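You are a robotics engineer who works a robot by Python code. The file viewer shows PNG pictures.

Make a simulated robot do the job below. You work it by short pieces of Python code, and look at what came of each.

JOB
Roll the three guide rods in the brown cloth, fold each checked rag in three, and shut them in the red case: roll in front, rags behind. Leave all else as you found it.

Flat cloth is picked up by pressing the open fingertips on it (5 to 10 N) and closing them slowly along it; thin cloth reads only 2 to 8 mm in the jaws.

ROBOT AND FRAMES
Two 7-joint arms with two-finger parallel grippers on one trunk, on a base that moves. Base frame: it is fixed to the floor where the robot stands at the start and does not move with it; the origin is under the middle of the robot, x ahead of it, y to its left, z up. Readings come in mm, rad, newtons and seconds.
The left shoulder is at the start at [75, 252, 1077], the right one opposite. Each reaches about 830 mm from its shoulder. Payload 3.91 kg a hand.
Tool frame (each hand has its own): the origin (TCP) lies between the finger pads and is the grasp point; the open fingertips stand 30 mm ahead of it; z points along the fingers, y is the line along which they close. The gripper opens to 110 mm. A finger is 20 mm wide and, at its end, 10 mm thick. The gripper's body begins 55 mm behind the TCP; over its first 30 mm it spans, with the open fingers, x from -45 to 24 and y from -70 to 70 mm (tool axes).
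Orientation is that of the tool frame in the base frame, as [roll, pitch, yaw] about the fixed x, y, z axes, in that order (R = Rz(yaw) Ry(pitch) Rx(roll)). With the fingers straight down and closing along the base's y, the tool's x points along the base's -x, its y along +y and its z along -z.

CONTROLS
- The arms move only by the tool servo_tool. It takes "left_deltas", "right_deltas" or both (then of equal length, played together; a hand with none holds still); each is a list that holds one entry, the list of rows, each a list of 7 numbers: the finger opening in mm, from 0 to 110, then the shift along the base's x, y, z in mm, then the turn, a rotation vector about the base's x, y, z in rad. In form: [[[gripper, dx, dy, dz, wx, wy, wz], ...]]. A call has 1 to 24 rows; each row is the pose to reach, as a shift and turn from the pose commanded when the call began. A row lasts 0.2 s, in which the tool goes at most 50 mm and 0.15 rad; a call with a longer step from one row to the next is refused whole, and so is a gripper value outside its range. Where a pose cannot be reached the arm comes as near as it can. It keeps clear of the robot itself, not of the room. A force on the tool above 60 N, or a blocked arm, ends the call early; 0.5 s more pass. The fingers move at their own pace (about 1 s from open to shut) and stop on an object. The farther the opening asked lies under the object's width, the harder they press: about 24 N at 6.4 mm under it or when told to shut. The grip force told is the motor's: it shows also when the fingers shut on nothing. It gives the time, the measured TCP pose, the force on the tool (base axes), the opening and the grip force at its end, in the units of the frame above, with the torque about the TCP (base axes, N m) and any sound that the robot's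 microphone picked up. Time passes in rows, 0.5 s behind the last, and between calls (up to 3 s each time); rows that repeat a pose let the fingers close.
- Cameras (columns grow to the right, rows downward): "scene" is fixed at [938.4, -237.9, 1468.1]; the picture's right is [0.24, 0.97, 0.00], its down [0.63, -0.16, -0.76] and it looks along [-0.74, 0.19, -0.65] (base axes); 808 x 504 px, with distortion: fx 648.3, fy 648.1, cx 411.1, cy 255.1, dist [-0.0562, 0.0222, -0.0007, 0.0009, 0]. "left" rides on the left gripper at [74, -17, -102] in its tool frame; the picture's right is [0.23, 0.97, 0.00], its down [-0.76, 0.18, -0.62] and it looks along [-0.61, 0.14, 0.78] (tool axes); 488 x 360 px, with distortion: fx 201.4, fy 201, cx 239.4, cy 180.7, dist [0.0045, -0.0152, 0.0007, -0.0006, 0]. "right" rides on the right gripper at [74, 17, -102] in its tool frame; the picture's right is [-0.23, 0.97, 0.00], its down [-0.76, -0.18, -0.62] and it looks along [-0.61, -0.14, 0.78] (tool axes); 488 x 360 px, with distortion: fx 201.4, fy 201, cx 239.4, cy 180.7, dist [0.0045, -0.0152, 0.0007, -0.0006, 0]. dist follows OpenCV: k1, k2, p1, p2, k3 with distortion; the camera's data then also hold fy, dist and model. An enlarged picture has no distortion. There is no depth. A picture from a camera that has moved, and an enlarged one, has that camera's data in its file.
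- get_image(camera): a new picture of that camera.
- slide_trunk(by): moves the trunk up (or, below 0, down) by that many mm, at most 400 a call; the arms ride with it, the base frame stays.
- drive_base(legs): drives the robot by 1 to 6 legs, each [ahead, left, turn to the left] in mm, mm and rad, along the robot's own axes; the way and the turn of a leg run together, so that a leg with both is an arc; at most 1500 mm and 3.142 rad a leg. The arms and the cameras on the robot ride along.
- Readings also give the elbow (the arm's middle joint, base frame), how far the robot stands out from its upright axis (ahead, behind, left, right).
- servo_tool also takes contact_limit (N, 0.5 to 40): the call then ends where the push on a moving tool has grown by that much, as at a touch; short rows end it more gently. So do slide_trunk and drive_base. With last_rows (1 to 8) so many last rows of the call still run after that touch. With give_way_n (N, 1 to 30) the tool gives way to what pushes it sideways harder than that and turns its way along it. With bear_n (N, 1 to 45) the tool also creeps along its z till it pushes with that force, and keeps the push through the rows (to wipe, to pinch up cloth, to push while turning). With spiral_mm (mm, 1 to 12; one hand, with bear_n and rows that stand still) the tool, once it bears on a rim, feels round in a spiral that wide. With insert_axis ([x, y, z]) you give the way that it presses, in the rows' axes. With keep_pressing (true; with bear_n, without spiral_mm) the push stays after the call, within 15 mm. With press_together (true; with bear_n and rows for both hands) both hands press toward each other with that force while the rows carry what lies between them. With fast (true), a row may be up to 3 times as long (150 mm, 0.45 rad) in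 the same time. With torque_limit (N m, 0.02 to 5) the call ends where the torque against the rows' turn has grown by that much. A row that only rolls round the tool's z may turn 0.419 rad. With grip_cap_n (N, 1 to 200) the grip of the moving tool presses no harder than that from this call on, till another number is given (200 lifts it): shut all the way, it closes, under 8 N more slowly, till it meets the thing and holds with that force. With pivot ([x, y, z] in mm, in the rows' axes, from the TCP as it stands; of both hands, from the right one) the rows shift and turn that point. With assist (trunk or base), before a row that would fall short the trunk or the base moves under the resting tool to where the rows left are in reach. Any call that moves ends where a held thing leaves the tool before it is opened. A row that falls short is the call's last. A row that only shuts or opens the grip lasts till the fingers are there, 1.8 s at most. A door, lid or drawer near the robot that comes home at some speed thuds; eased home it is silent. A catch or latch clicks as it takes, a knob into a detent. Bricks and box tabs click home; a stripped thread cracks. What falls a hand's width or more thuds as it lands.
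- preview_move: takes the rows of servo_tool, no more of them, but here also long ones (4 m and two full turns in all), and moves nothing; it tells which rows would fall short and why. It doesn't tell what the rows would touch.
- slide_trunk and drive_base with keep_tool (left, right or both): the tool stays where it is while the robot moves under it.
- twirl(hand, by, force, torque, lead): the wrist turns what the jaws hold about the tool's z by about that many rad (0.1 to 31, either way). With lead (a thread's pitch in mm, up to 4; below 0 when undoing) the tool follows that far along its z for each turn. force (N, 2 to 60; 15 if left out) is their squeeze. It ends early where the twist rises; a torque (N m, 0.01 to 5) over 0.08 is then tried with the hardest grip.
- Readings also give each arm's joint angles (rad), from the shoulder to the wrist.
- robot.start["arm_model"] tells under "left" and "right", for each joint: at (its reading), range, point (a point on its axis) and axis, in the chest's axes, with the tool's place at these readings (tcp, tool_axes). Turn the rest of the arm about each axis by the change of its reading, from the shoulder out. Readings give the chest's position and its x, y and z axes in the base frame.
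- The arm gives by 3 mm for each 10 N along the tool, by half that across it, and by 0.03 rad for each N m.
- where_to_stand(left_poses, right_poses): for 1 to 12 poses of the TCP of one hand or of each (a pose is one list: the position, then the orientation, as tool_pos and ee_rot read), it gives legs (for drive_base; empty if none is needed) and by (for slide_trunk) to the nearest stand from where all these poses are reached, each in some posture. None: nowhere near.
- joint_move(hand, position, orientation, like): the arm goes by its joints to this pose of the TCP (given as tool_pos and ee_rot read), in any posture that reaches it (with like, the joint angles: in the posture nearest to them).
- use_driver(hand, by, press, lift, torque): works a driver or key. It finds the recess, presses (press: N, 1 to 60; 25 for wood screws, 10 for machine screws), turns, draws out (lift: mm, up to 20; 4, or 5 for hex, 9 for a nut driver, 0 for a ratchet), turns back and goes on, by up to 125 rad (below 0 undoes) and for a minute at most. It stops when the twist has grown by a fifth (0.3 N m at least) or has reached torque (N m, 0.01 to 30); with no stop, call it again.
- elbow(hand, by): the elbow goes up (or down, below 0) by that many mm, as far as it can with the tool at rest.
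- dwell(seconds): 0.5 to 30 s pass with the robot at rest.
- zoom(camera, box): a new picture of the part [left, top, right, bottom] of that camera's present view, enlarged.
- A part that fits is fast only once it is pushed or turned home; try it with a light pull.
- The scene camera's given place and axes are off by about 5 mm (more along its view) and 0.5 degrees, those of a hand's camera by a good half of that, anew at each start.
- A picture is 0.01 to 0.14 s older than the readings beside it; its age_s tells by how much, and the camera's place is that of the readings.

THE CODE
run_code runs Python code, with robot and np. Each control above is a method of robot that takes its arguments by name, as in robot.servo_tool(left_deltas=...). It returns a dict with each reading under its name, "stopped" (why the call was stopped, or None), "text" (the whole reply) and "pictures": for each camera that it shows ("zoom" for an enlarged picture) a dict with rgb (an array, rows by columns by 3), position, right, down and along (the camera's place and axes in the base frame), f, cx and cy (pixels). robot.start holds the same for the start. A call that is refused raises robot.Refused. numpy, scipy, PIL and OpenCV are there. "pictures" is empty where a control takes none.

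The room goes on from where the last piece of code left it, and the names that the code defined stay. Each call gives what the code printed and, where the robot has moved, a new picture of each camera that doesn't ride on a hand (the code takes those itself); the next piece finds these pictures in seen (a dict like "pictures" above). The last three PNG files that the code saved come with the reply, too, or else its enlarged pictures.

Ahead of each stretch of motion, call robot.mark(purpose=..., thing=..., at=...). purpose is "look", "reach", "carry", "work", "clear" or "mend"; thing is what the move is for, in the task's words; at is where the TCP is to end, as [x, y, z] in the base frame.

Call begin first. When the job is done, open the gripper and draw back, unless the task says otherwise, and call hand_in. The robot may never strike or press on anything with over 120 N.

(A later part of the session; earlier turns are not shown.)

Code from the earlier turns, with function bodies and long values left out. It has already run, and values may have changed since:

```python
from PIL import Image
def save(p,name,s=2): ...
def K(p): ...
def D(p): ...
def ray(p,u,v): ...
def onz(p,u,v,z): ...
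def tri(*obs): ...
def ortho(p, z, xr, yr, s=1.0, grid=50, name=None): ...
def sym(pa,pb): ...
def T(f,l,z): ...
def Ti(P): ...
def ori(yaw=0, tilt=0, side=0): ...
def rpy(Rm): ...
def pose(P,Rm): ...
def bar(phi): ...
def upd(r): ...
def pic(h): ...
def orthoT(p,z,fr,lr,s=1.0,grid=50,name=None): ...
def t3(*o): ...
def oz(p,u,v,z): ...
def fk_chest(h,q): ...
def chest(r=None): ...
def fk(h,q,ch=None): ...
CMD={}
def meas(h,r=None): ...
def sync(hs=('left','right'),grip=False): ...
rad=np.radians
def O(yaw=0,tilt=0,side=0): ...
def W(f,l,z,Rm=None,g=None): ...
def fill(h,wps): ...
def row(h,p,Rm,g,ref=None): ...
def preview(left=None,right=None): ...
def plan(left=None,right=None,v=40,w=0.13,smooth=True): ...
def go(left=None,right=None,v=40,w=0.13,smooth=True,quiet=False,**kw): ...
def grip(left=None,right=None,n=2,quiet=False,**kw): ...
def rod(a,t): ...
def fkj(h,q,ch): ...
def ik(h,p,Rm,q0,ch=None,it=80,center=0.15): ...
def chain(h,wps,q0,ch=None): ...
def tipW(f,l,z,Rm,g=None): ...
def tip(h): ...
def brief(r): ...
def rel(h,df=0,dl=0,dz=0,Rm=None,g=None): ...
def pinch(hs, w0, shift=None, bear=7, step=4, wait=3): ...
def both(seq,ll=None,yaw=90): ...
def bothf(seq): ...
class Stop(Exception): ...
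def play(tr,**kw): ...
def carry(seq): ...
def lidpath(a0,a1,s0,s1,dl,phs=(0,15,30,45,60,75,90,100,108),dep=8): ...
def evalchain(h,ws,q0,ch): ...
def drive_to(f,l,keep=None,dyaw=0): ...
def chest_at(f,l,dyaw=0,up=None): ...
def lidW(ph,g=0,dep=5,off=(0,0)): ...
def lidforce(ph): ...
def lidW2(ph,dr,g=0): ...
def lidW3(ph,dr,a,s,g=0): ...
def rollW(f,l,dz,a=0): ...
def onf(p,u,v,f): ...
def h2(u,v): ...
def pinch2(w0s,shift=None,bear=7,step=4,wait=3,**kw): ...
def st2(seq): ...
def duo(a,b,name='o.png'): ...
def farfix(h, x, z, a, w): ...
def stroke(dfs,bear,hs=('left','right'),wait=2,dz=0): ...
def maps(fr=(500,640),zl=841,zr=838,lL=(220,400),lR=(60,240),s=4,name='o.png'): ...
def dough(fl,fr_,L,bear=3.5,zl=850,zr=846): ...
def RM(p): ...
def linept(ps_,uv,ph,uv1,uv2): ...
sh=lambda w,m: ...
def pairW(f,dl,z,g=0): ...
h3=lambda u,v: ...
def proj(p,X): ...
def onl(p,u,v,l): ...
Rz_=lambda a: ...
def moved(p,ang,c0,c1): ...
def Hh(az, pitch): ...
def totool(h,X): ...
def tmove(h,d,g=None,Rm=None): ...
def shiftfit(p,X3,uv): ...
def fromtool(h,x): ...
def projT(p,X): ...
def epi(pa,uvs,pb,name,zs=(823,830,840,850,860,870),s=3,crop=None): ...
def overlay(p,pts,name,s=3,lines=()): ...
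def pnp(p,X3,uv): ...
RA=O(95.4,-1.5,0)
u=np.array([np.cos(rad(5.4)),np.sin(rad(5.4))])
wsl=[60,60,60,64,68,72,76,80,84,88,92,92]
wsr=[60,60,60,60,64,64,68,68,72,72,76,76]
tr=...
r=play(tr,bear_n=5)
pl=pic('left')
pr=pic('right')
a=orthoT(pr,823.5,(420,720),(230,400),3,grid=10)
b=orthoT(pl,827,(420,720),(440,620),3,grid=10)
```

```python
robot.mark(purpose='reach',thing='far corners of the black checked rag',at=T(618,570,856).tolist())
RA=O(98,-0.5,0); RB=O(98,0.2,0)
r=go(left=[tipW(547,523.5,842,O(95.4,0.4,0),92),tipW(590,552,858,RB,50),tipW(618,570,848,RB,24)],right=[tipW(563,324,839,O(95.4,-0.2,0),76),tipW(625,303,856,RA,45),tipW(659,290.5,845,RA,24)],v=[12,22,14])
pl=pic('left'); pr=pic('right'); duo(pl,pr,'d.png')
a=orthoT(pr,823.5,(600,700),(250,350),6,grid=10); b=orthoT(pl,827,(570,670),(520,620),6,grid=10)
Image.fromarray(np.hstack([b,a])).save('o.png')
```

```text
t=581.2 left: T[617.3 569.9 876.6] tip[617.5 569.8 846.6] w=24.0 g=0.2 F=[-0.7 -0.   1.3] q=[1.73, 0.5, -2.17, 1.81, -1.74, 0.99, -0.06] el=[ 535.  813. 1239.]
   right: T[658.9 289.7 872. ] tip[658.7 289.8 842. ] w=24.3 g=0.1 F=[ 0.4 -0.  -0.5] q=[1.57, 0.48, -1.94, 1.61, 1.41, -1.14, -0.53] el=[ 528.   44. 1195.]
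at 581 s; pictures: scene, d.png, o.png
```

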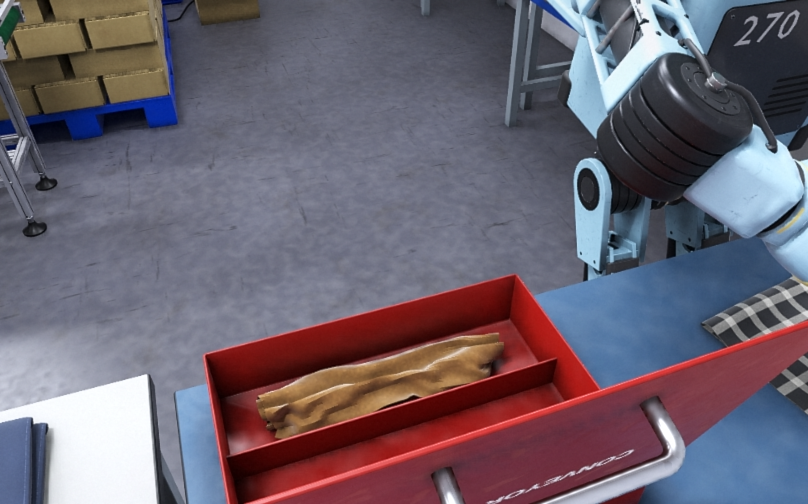

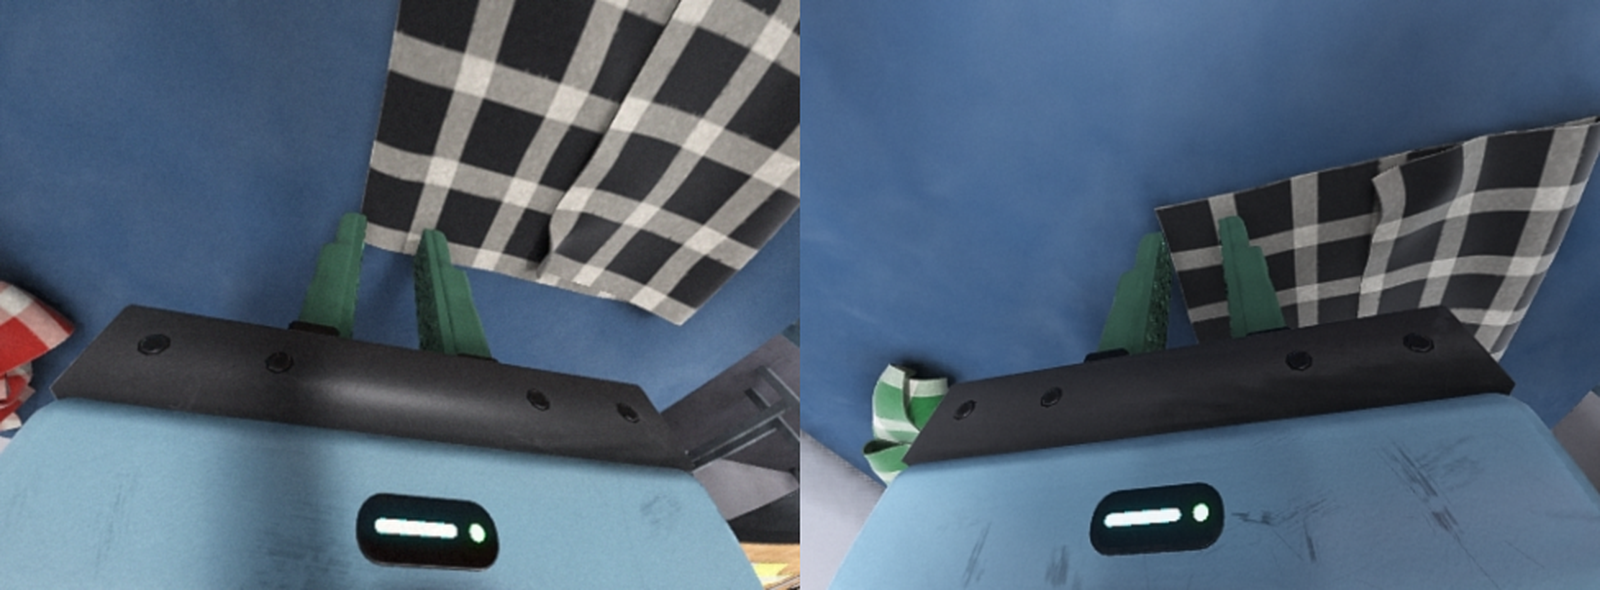

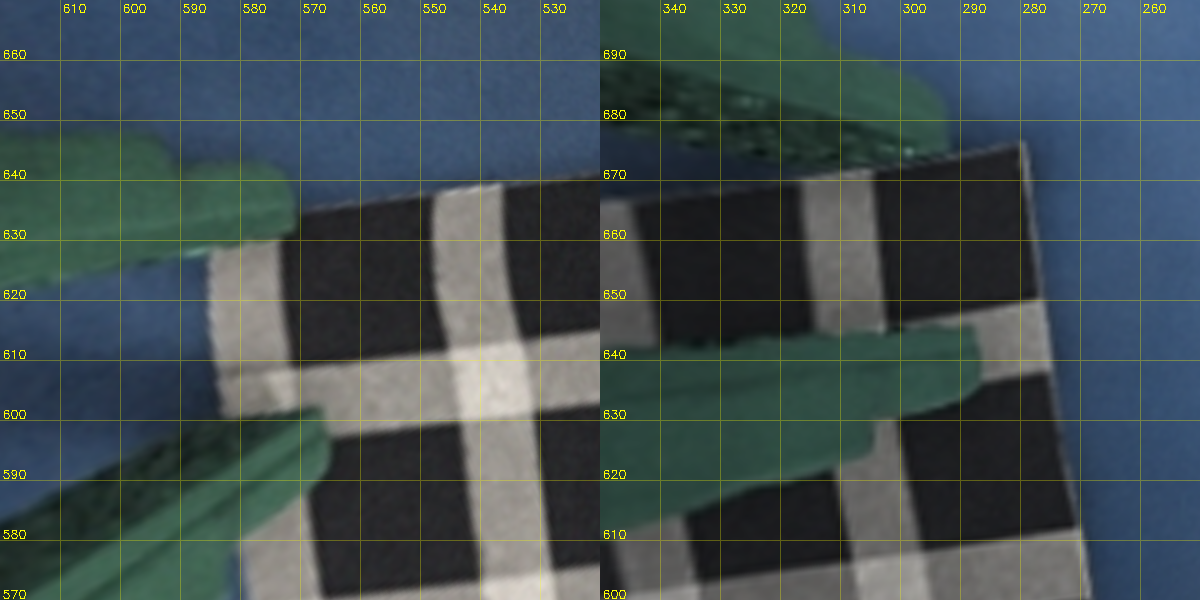

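```python
r=go(left=[tipW(616.8,569.7,827.2,RB,24)],right=[tipW(659.3,290.5,824.0,RA,24)],v=9,quiet=True)
r=pinch2({'left':24,'right':24},shift={'left':(-0.3,-0.04,0),'right':(-0.3,-0.04,0)},bear=6.5)
zr=robot.zoom(camera='right',box=[170,70,320,190])['pictures']['zoom']; zl=robot.zoom(camera='left',box=[170,70,320,190])['pictures']['zoom']
duo(zl,zr,'d.png')
```

```text
t=584.4 left: T[609.8 567.7 856.3] tip[610.1 567.7 826.3] w=0.0 g=19.3 F=[0.5 1.  6.9] q=[1.7, 0.47, -2.2, 1.8, -1.77, 0.95, -0.03] el=[ 537.  807. 1229.]
   right: T[652.6 290.1 852.8] tip[652.5 290.2 822.8] w=0.0 g=19.2 F=[1.6 0.  4.9] q=[1.53, 0.47, -1.95, 1.6, 1.37, -1.12, -0.52] el=[ 527.   46. 1183.]
at 584 s; pictures: scene, d.png
```

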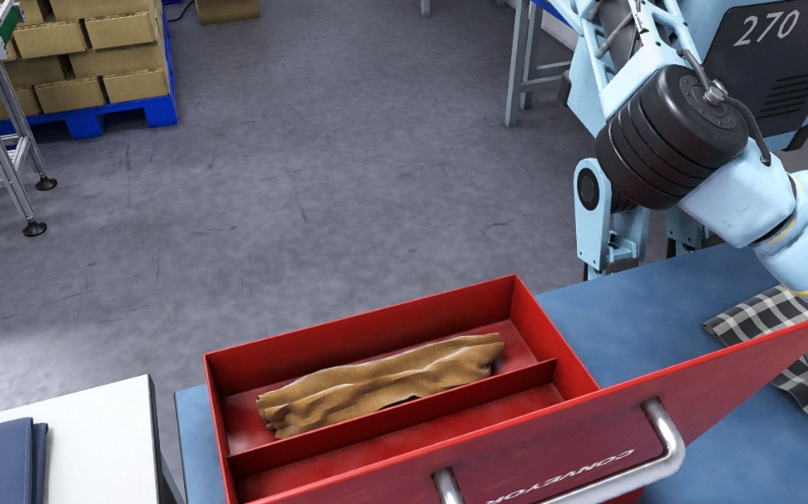

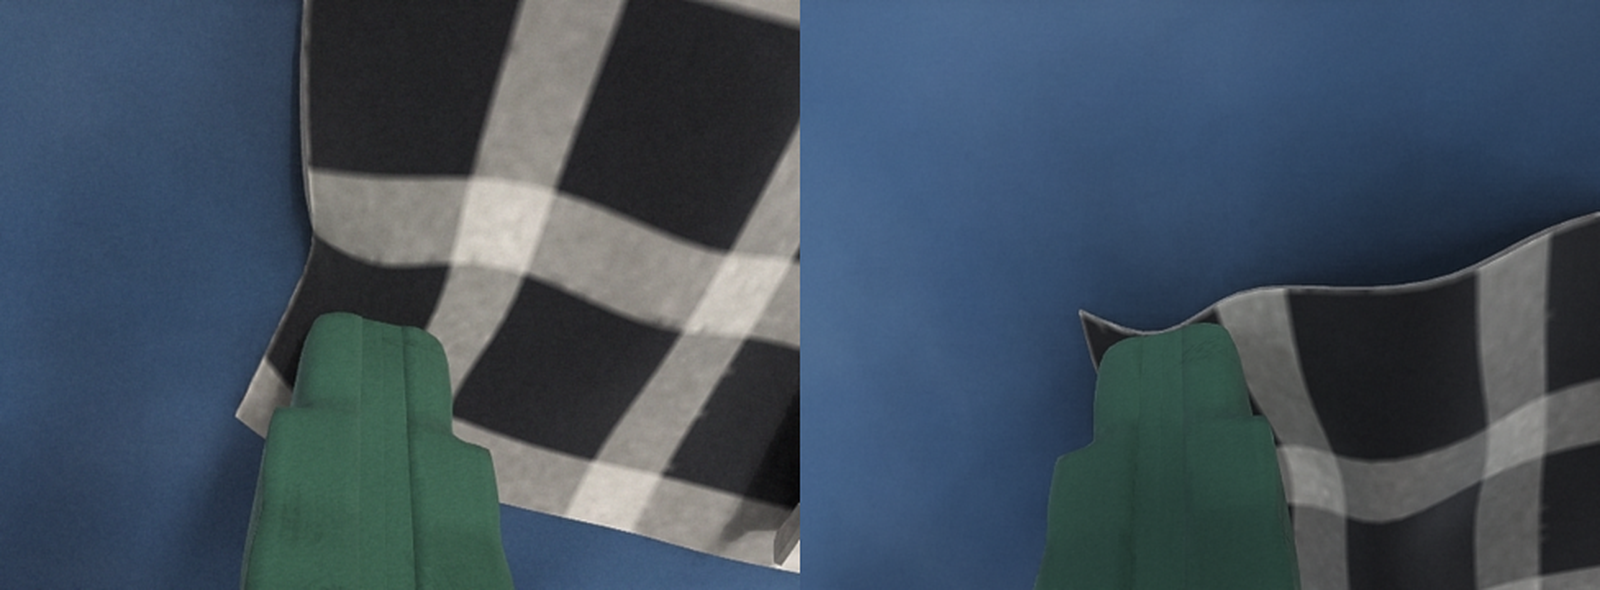

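```python
robot.mark(purpose='mend',thing='missed pinch on the black rag corners',at=T(610,568,856).tolist())
r=go(left=[tipW(610,568,836,RB,0),tipW(608,568,843,RB,42)],right=[tipW(652.5,290.2,833,RA,0),tipW(651,290,840,RA,42)],v=8)
pl=pic('left'); pr=pic('right'); duo(pl,pr,'d.png')
a=orthoT(pr,823.5,(600,700),(250,350),6,grid=10); b=orthoT(pl,827,(570,670),(520,620),6,grid=10)
Image.fromarray(np.hstack([b,a])).save('o.png')
```

```text
t=585.4 left: T[607.5 569.4 871.8] tip[607.6 569.4 841.8] w=42.4 g=0.0 F=[-1.   0.3  1. ] q=[1.73, 0.49, -2.19, 1.83, -1.75, 0.98, -0.03] el=[ 535.  812. 1238.]
   right: T[650.6 289.  867.8] tip[650.2 288.9 837.8] w=42.4 g=0.1 F=[ 0.2  0.1 -0.5] q=[1.56, 0.49, -1.94, 1.63, 1.39, -1.15, -0.51] el=[ 526.   42. 1191.]
at 585 s; pictures: scene, d.png, o.png
```

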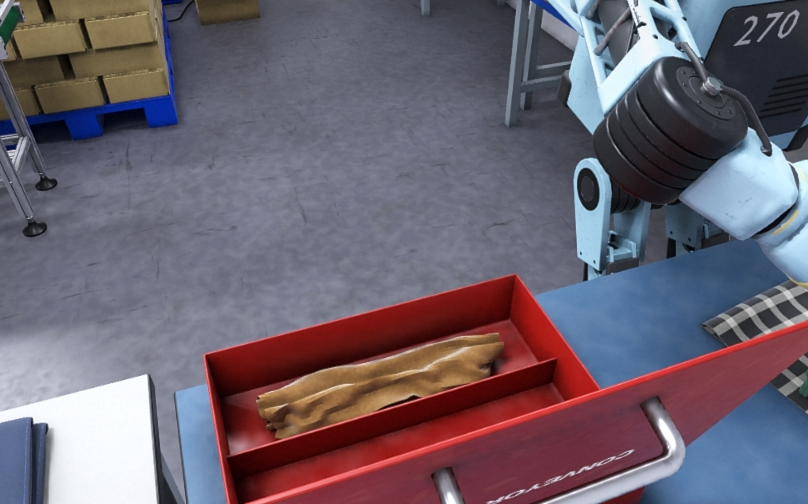

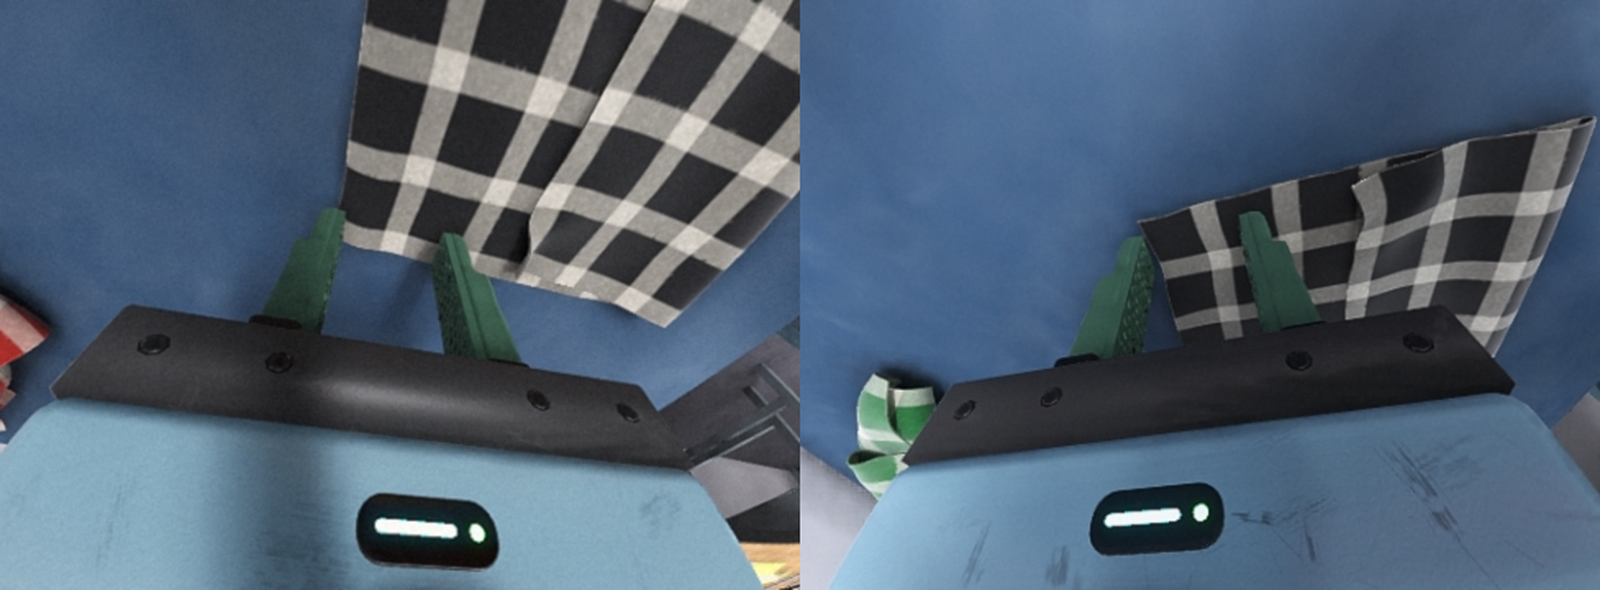

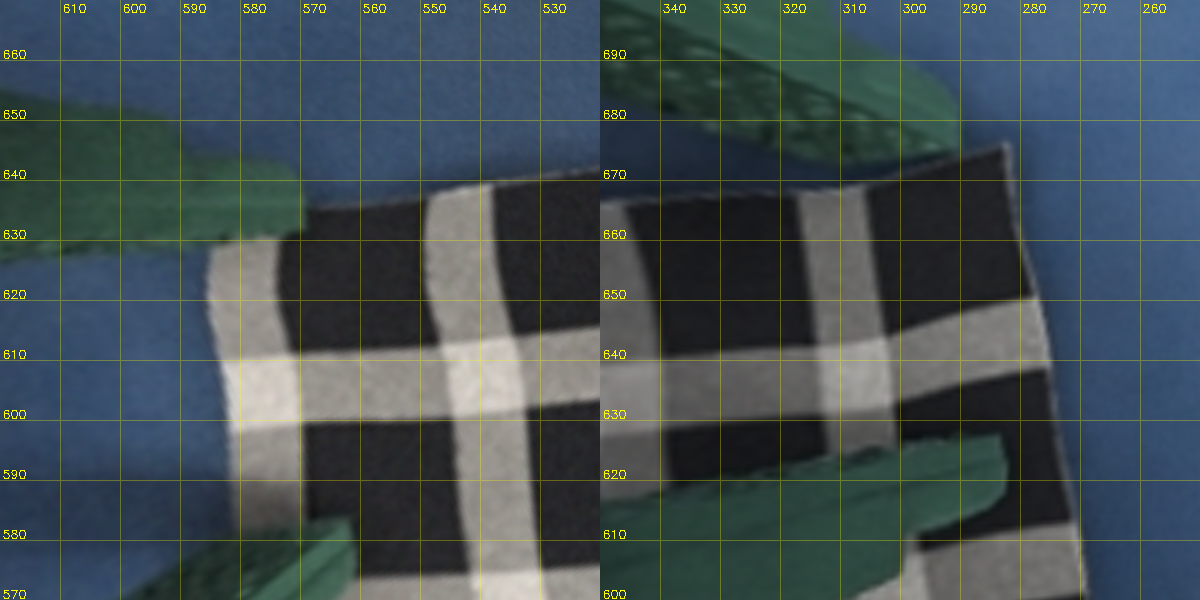

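```python
r=go(left=[tipW(611,568,827.2,RB,42)],right=[tipW(651.7,290.5,824.0,RA,42)],v=8,quiet=True)
r=pinch2({'left':42,'right':42},shift={'left':(-0.25,-0.035,0),'right':(-0.25,-0.035,0)},bear=7,step=5)
zr=robot.zoom(camera='right',box=[170,70,320,190])['pictures']['zoom']; zl=robot.zoom(camera='left',box=[170,70,320,190])['pictures']['zoom']
duo(zl,zr,'d.png')
```

```text
t=589.0 left: T[600.8 567.  856.2] tip[601.  567.2 826.2] w=4.3 g=2.7 F=[ 0.5 -1.1  5.8] q=[1.7, 0.48, -2.2, 1.83, -1.8, 0.96, 0.01] el=[ 537.  808. 1227.]
   right: T[643.  289.8 852.7] tip[642.6 289.9 822.7] w=5.4 g=5.4 F=[1.8 0.7 8.3] q=[1.52, 0.49, -1.94, 1.63, 1.36, -1.13, -0.49] el=[ 524.   41. 1181.]
at 589 s; pictures: scene, d.png
```

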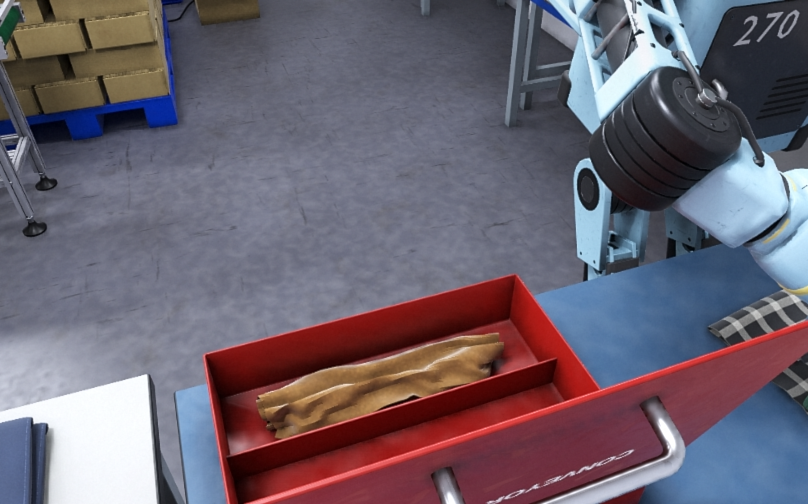

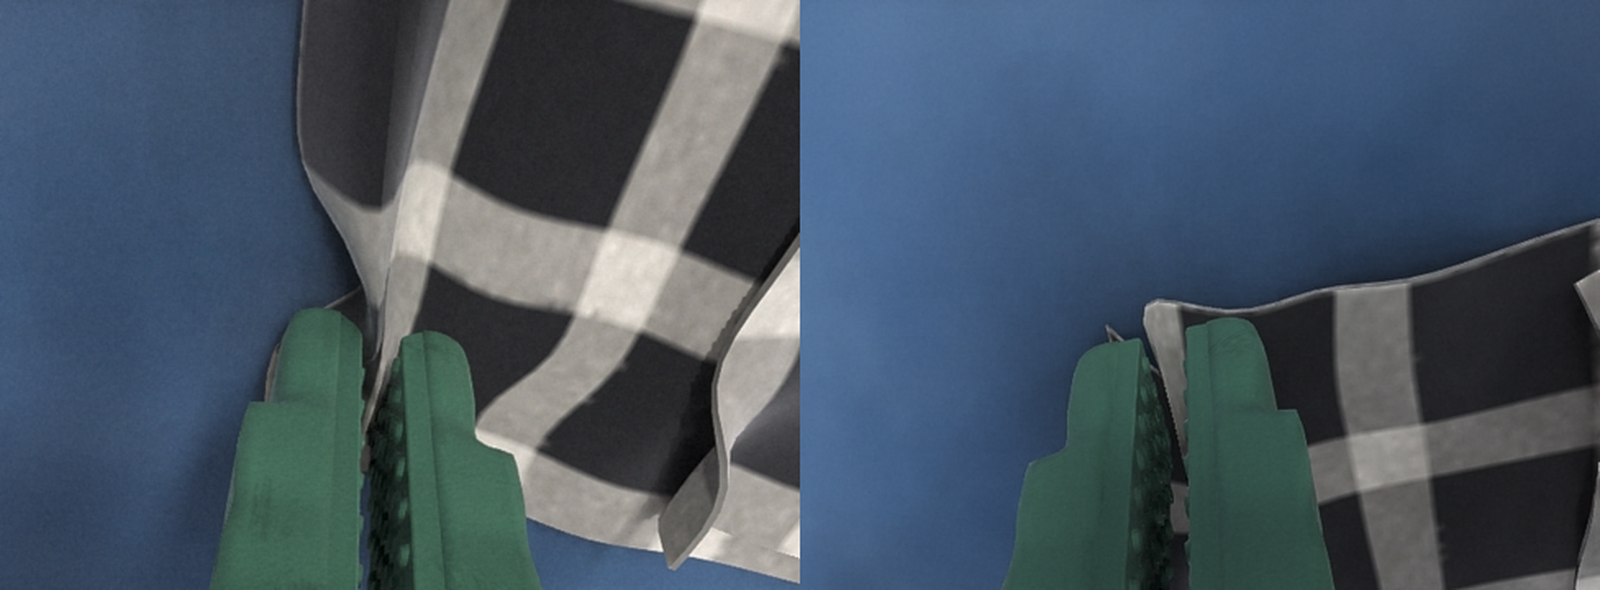

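```python
sync()
pL=CMD['left'][0]+T(0,0,0.6); pR=CMD['right'][0]+T(0,0,0.6)
r=play({'left':[(pL,RB,g) for g in (8.0,0.0,0.0)],'right':[(pR,RA,g) for g in (8.5,0.0,0.0)]}); brief(r)
zr=robot.zoom(camera='right',box=[170,70,320,190])['pictures']['zoom']; zl=robot.zoom(camera='left',box=[170,70,320,190])['pictures']['zoom']
duo(zl,zr,'d.png')
pl=pic('left'); pr=pic('right')
a=orthoT(pr,823.5,(420,700),(240,400),3,grid=10); b=orthoT(pl,827,(420,700),(460,620),3,grid=10)
Image.fromarray(np.hstack([b,a])).save('o.png')
```

```text
t=595.3 left: T[600.3 567.2 856.3] tip[600.3 567.1 826.3] w=2.7 g=24.3 F=[-0.6 -0.1  4. ] q=[1.7, 0.48, -2.2, 1.82, -1.78, 0.96, -0.02] el=[ 536.  809. 1227.]
   right: T[641.8 289.  852.5] tip[641.6 289.  822.5] w=1.1 g=0.0 F=[-0.2  1.   6. ] q=[1.52, 0.49, -1.94, 1.64, 1.35, -1.13, -0.48] el=[ 524.   41. 1181.]
at 595 s; pictures: scene, d.png, o.png
```

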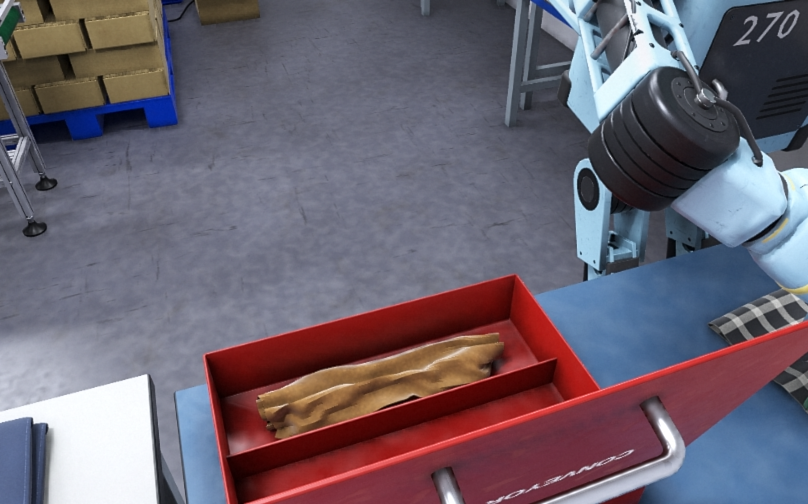

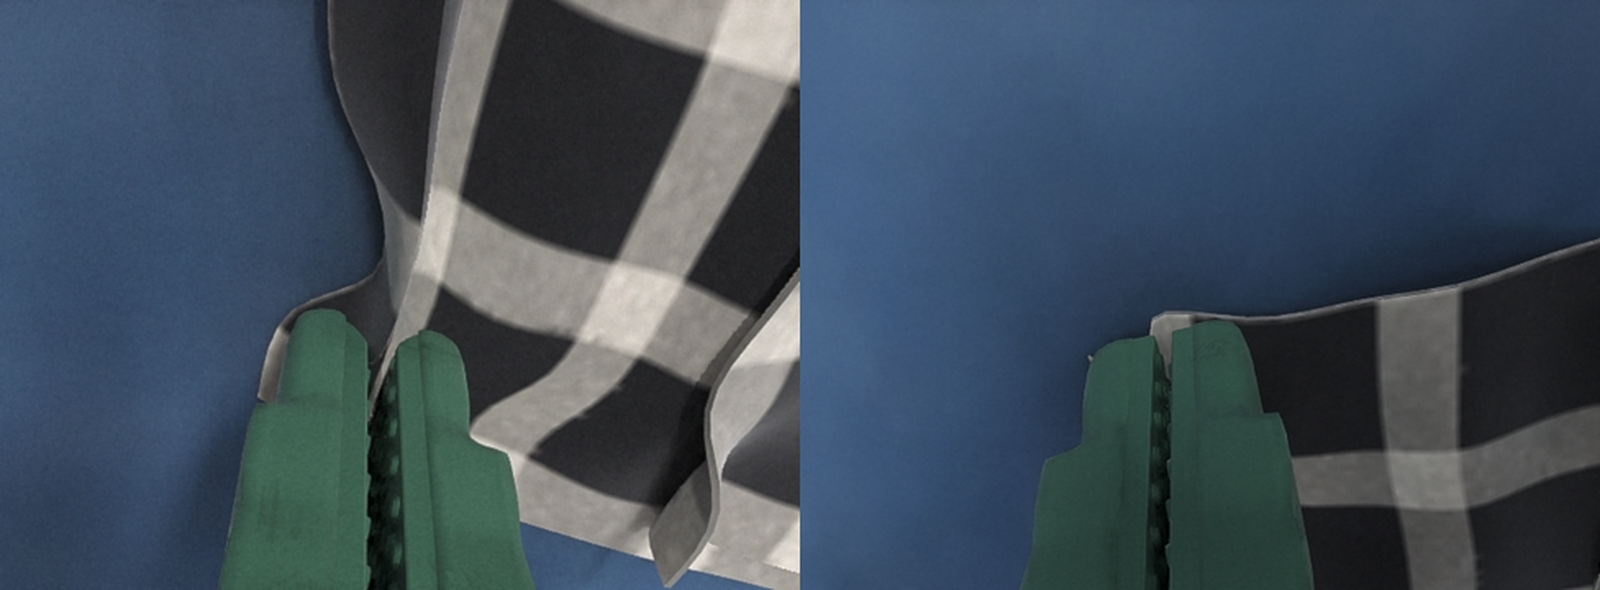

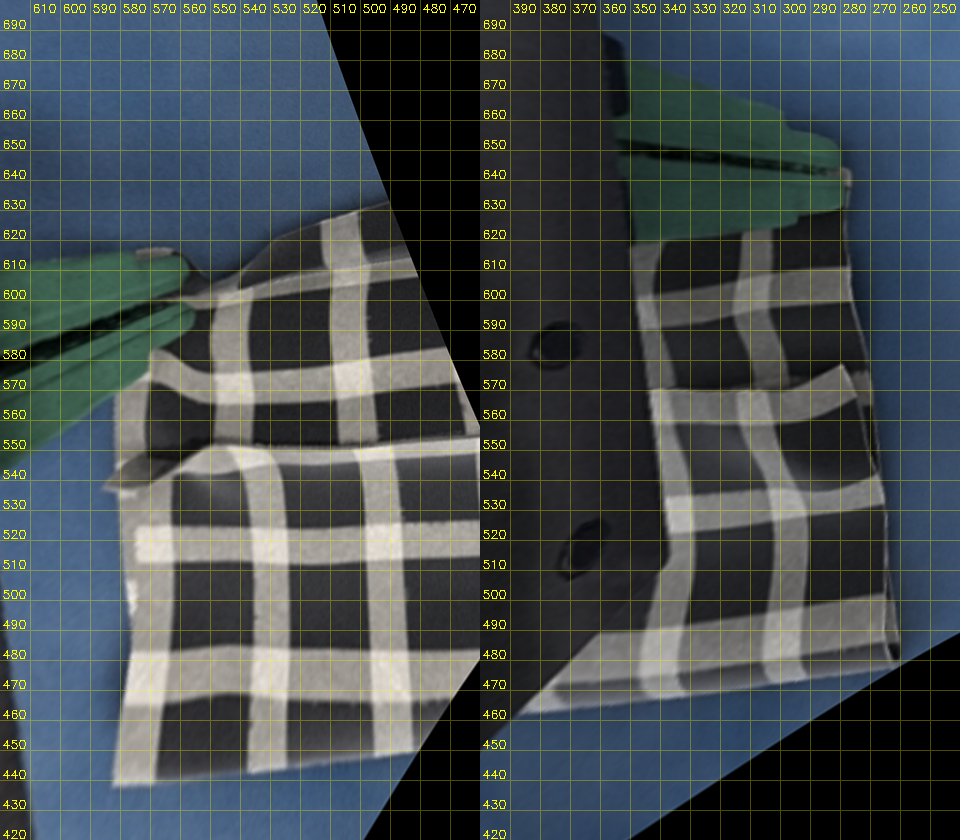

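```python
CMD['left']=(CMD['left'][0],RB,0.0)
r=go(right=[tipW(642,289.5,833,RA,0),tipW(652,290.5,842,RA,46)],v=8)
pr=pic('right'); zr=robot.zoom(camera='right',box=[160,60,320,180])['pictures']['zoom']; save(zr,'zr.png',3)
orthoT(pr,823.5,(590,700),(250,350),7,grid=10,name='o.png');
```

```text
t=596.9 left: T[600.4 567.1 856.2] tip[600.3 567.1 826.2] w=2.7 g=23.9 F=[-1.3  0.6  5.9] q=[1.7, 0.48, -2.2, 1.82, -1.78, 0.96, -0.02] el=[ 536.  809. 1227.]
   right: T[650.  288.8 868.6] tip[649.9 288.7 838.6] w=46.2 g=0.1 F=[ 0.2  0.2 -0.3] q=[1.55, 0.49, -1.92, 1.64, 1.37, -1.16, -0.5] el=[ 525.   40. 1189.]
at 597 s; pictures: scene, zr.png, o.png
```

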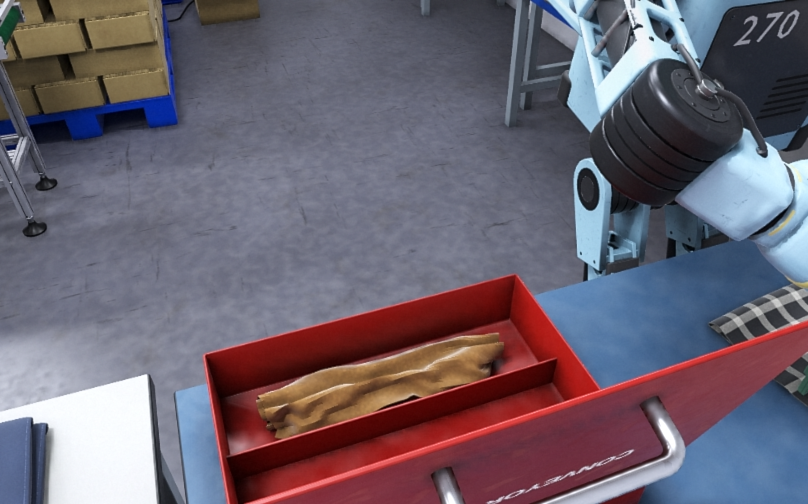

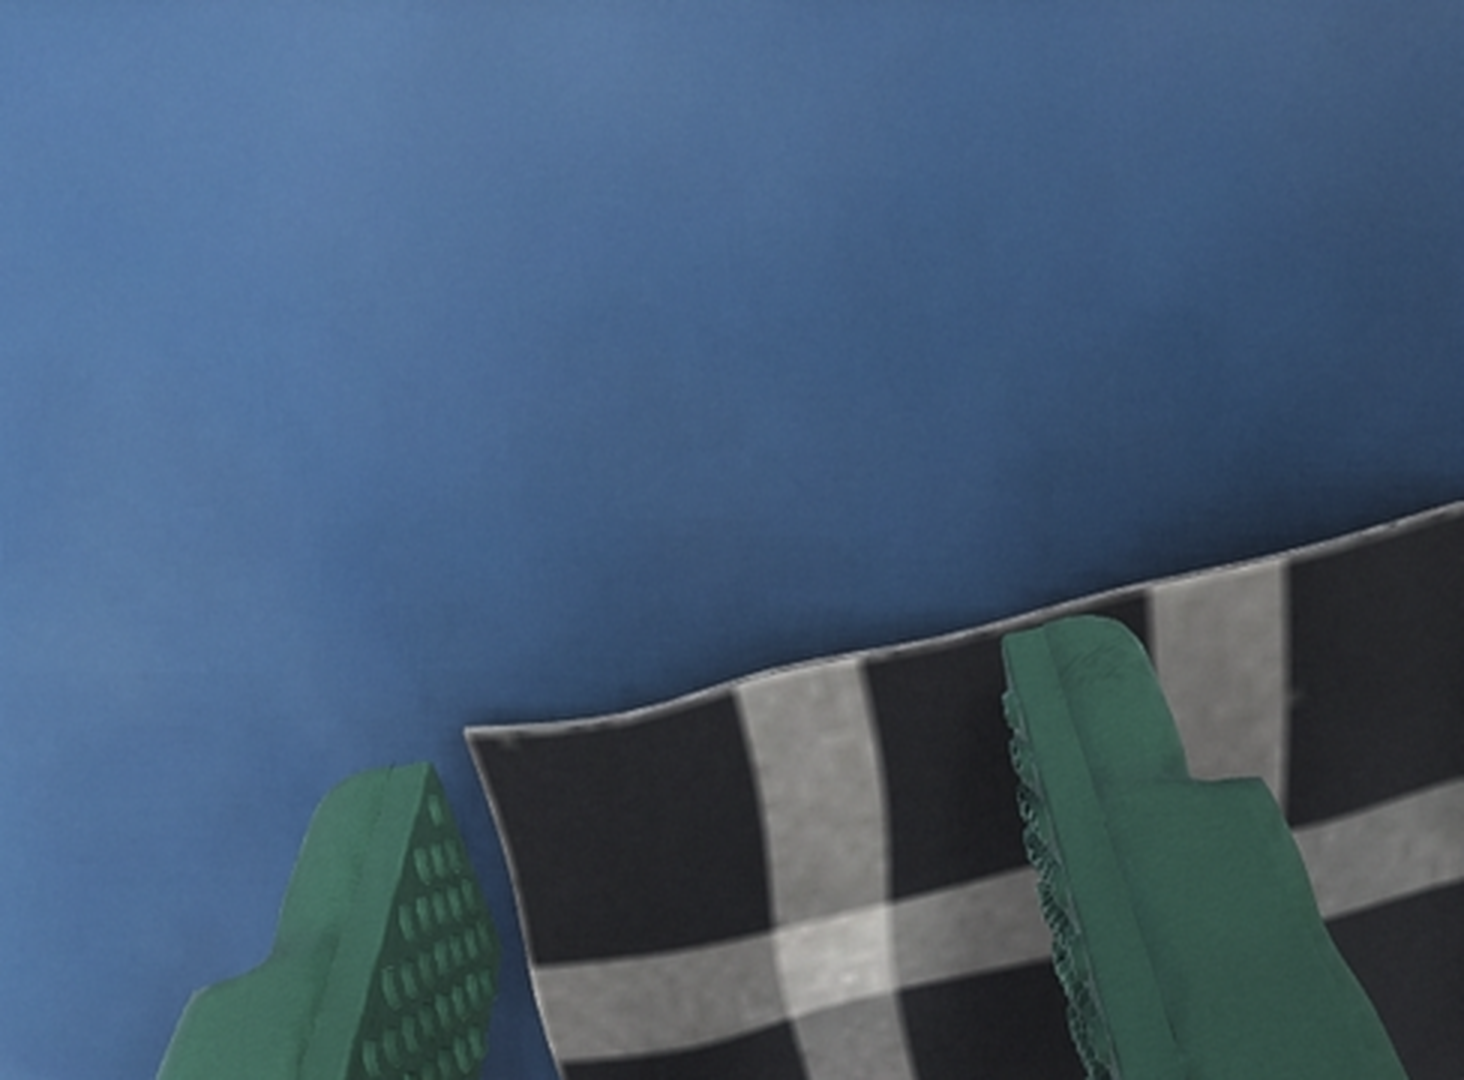

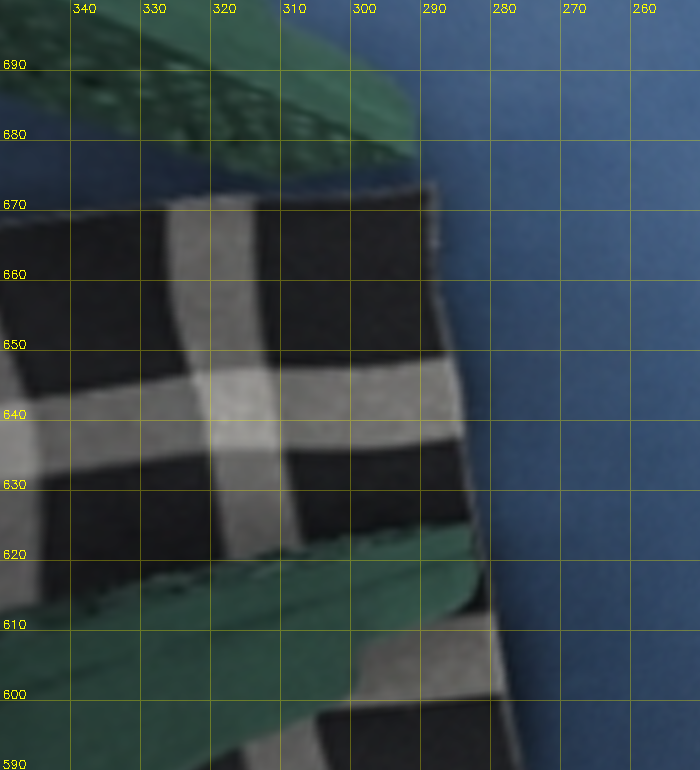

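```python
def pinch3(w0s,shift,bear=7,step=5,wait=3,Rs=None):
    n=int(np.ceil((max(w0s.values())-10)/step)); tr={}
    for h,w0 in w0s.items():
        ws=[w0]*wait+list(np.linspace(w0,10,n+1)[1:])+[5,5,0,0]
        tr[h]=[(CMD[h][0]+T(*shift[h])*(w0-max(w,4)),CMD[h][1],float(w)) for w in ws]
    r=play(tr,bear_n=bear); brief(r)
    for h in w0s: CMD[h]=(CMD[h][0],tr[h][-1][1],0.0)
    return r
RA=O(98,-1.0,0)
r=go(right=[tipW(651.4,297,835,RA,50),tipW(651.4,297,823.8,RA,50)],v=7,quiet=True)
r=pinch3({'right':50},{'right':(-0.4,-0.055,0)},bear=6)
zr=robot.zoom(camera='right',box=[170,70,320,190])['pictures']['zoom']; save(zr,'zr.png',2)
```

```text
STOPPED stopped in row 13 (right hand): the held thing left the tool; the commanded pose is now the measured one
t=601.0 left: T[600.5 567.2 856.7] tip[600.4 567.1 826.7] w=2.7 g=24.6 F=[-0.9  0.2  1.2] q=[1.7, 0.48, -2.2, 1.82, -1.78, 0.96, -0.02] el=[ 536.  809. 1227.]
   right: T[633.7 294.1 853. ] tip[633.2 294.  823. ] w=5.7 g=0.1 F=[0.2 0.3 0.2] q=[1.51, 0.49, -1.93, 1.66, 1.33, -1.15, -0.46] el=[ 523.   42. 1178.]
Traceback (most recent call last):
  File "code225", line 12, in <module>
    r=pinch3({'right':50},{'right':(-0.4,-0.055,0)},bear=6)
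  File "code225", line 7, in pinch3
    r=play(tr,bear_n=bear); brief(r)
  File "code34", line 8, in play
    brief(r); raise Stop(r['stopped'])
              ^^^^^^^^^^^^^^^^^^^^^^^^
Stop: stopped in row 13 (right hand): the held thing left the tool; the commanded pose is now the measured one
at 601 s; pictures: scene
```

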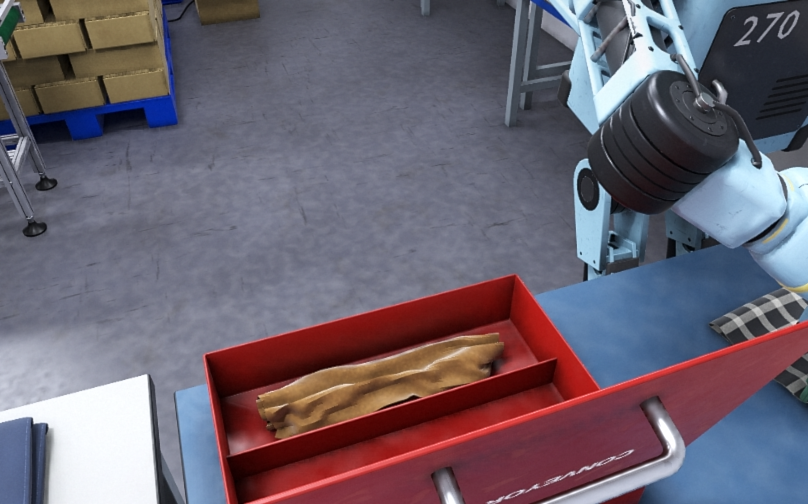

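```python
zr=robot.zoom(camera='right',box=[170,70,320,190])['pictures']['zoom']; save(zr,'zr.png',3)
z=robot.zoom(camera='scene',box=[738,360,808,430])['pictures']['zoom']; save(z,'z.png',1)
```

```text
at 601 s; pictures: zr.png, z.png
```

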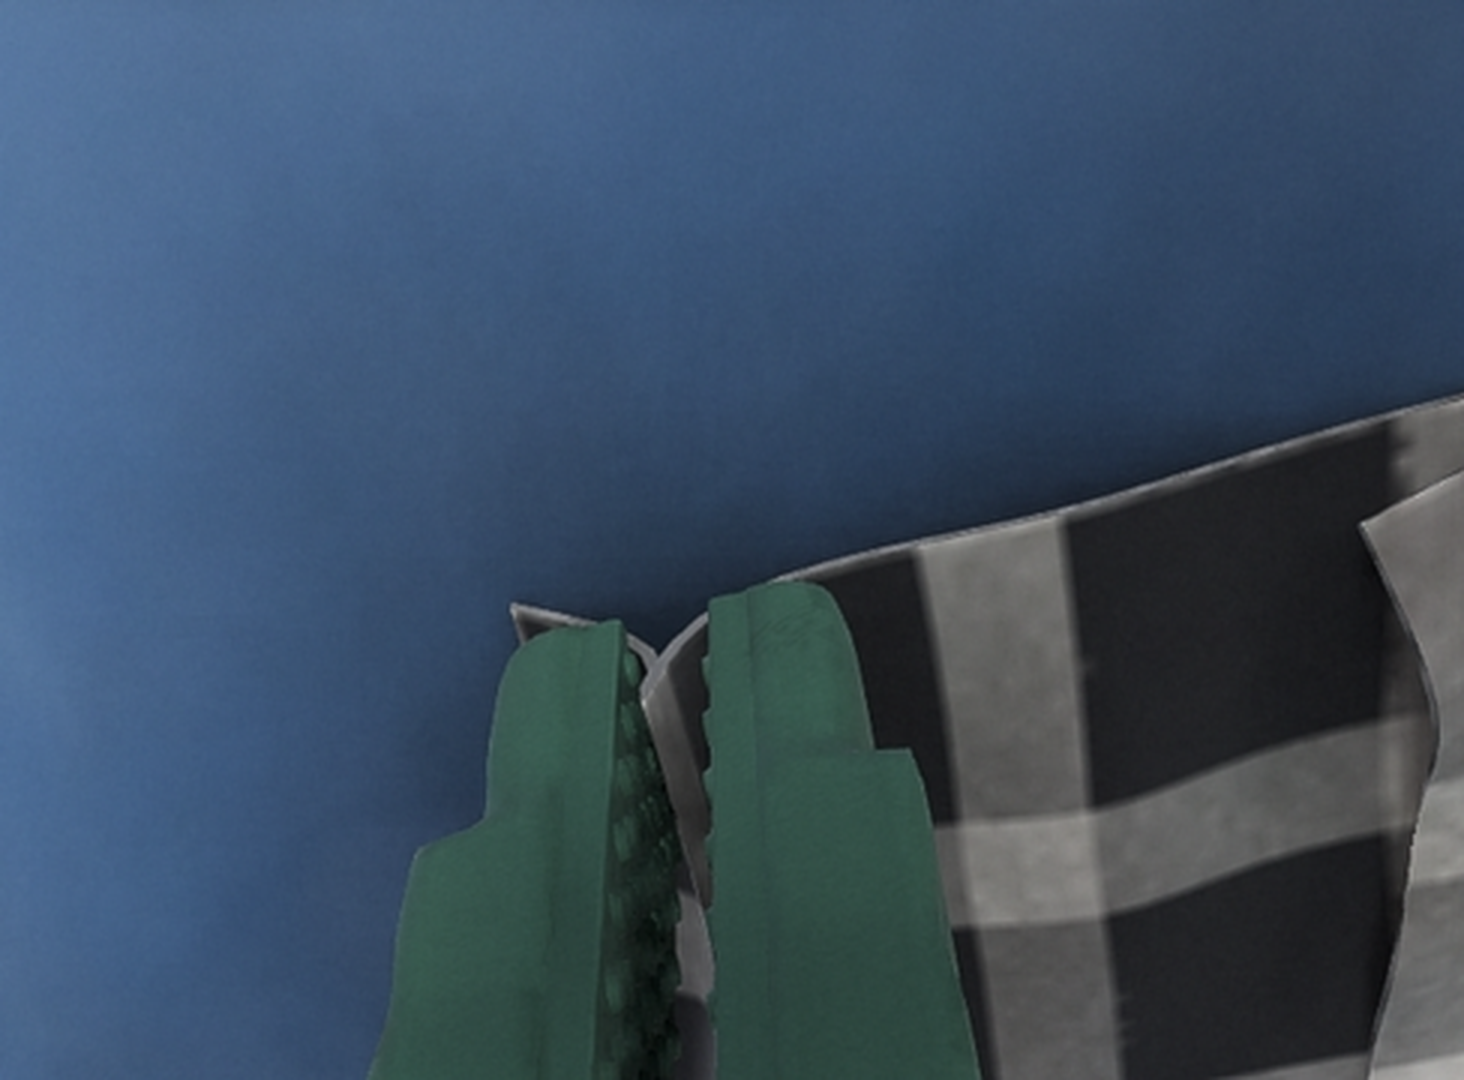

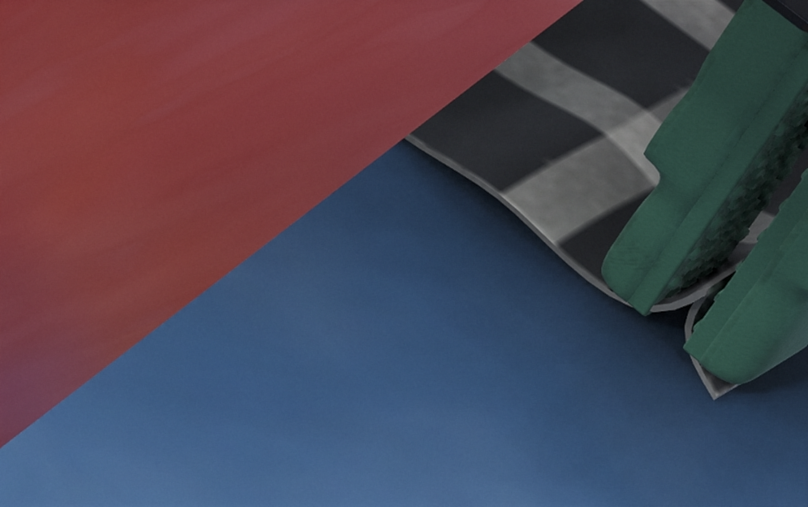

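```python
sync(['right'])
r=grip(right=0,n=2)
zr=robot.zoom(camera='right',box=[170,70,320,190])['pictures']['zoom']; save(zr,'zr.png',2)
```

```text
t=602.1 left: T[600.5 567.2 856.6] tip[600.4 567.1 826.6] w=2.7 g=23.8 F=[-0.8  0.2  1.3] q=[1.7, 0.48, -2.2, 1.82, -1.78, 0.96, -0.02] el=[ 536.  809. 1227.]
   right: T[633.8 294.1 852.8] tip[633.4 294.  822.8] w=2.4 g=24.2 F=[0.  0.2 1. ] q=[1.51, 0.49, -1.93, 1.66, 1.33, -1.15, -0.46] el=[ 523.   42. 1178.]
at 602 s; pictures: scene, zr.png
```

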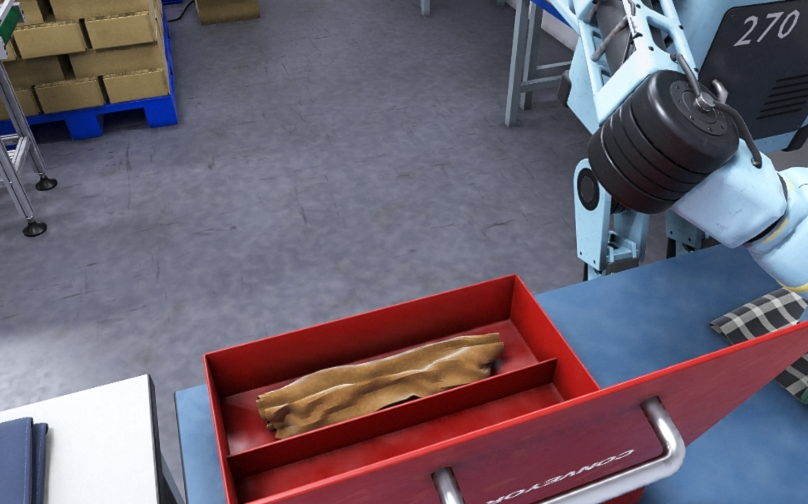

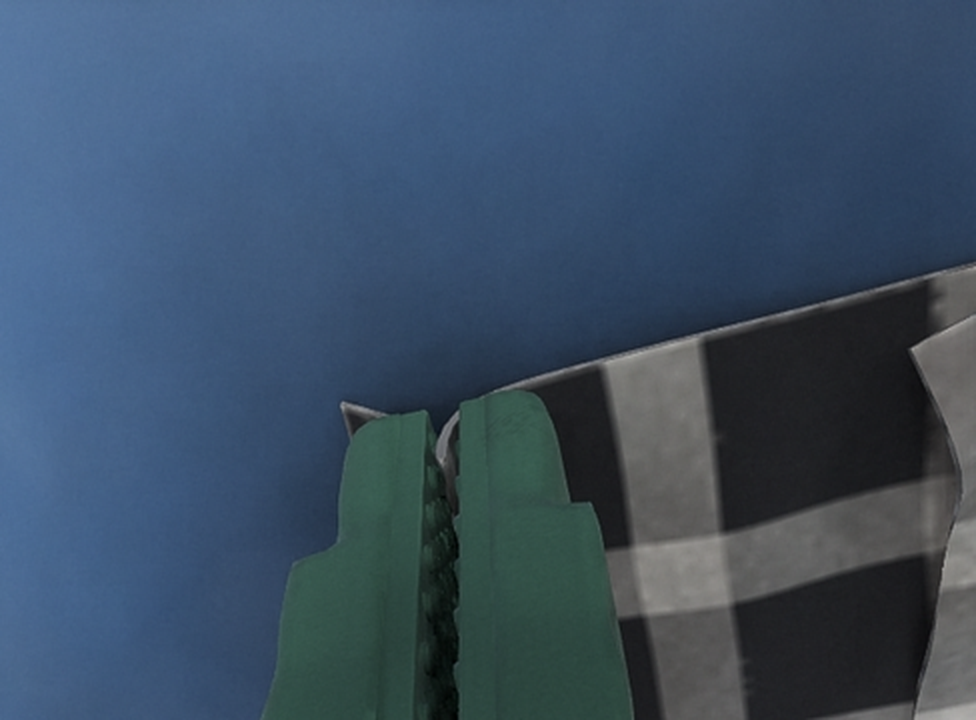

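```python
robot.mark(purpose='work',thing='black checked rag (second fold)',at=T(612,566,868).tolist())
CMD['left']=(CMD['left'][0],CMD['left'][1],0.0)
wl=[tipW(615,567,833,O(97,0,0),0),tipW(728,566,836,O(90,-5,0),0)]; wr=[tipW(645,293.5,830,O(97,0,0),0),tipW(728,291,833,O(90,-5,0),0)]
arc=[(712,860,8),(678,874,20),(646,864,31),(629,845,38)]
wl2=[tipW(f,566,z+3,O(90,t,0),0) for f,z,t in arc]; wr2=[tipW(f,291,z,O(90,t,0),0) for f,z,t in arc]
preview(left=wl+wl2,right=wr+wr2)
r=go(left=wl,right=wr,v=[10,18])
pl=pic('left'); pr=pic('right'); duo(pl,pr,'d.png')
a=orthoT(pr,823.5,(530,780),(240,400),3,grid=10); b=orthoT(pl,827,(530,780),(460,620),3,grid=10)
Image.fromarray(np.hstack([b,a])).save('o.png')
```

```text
every row is in reach
t=604.2 left: T[730.9 565.3 865.3] tip[728.1 565.3 835.4] w=2.7 g=24.5 F=[-0.8  0.3  1. ] q=[1.6, 0.31, -2.03, 1.17, -1.4, 1.13, -0.74] el=[ 551.  752. 1200.]
   right: T[731.2 290.8 862.8] tip[728.5 290.8 832.9] w=2.4 g=24.1 F=[ 0.2 -0.  -0.1] q=[1.48, 0.32, -1.8, 1.14, 1.55, -1.25, -0.74] el=[ 540.   95. 1168.]
at 604 s; pictures: scene, d.png, o.png
```

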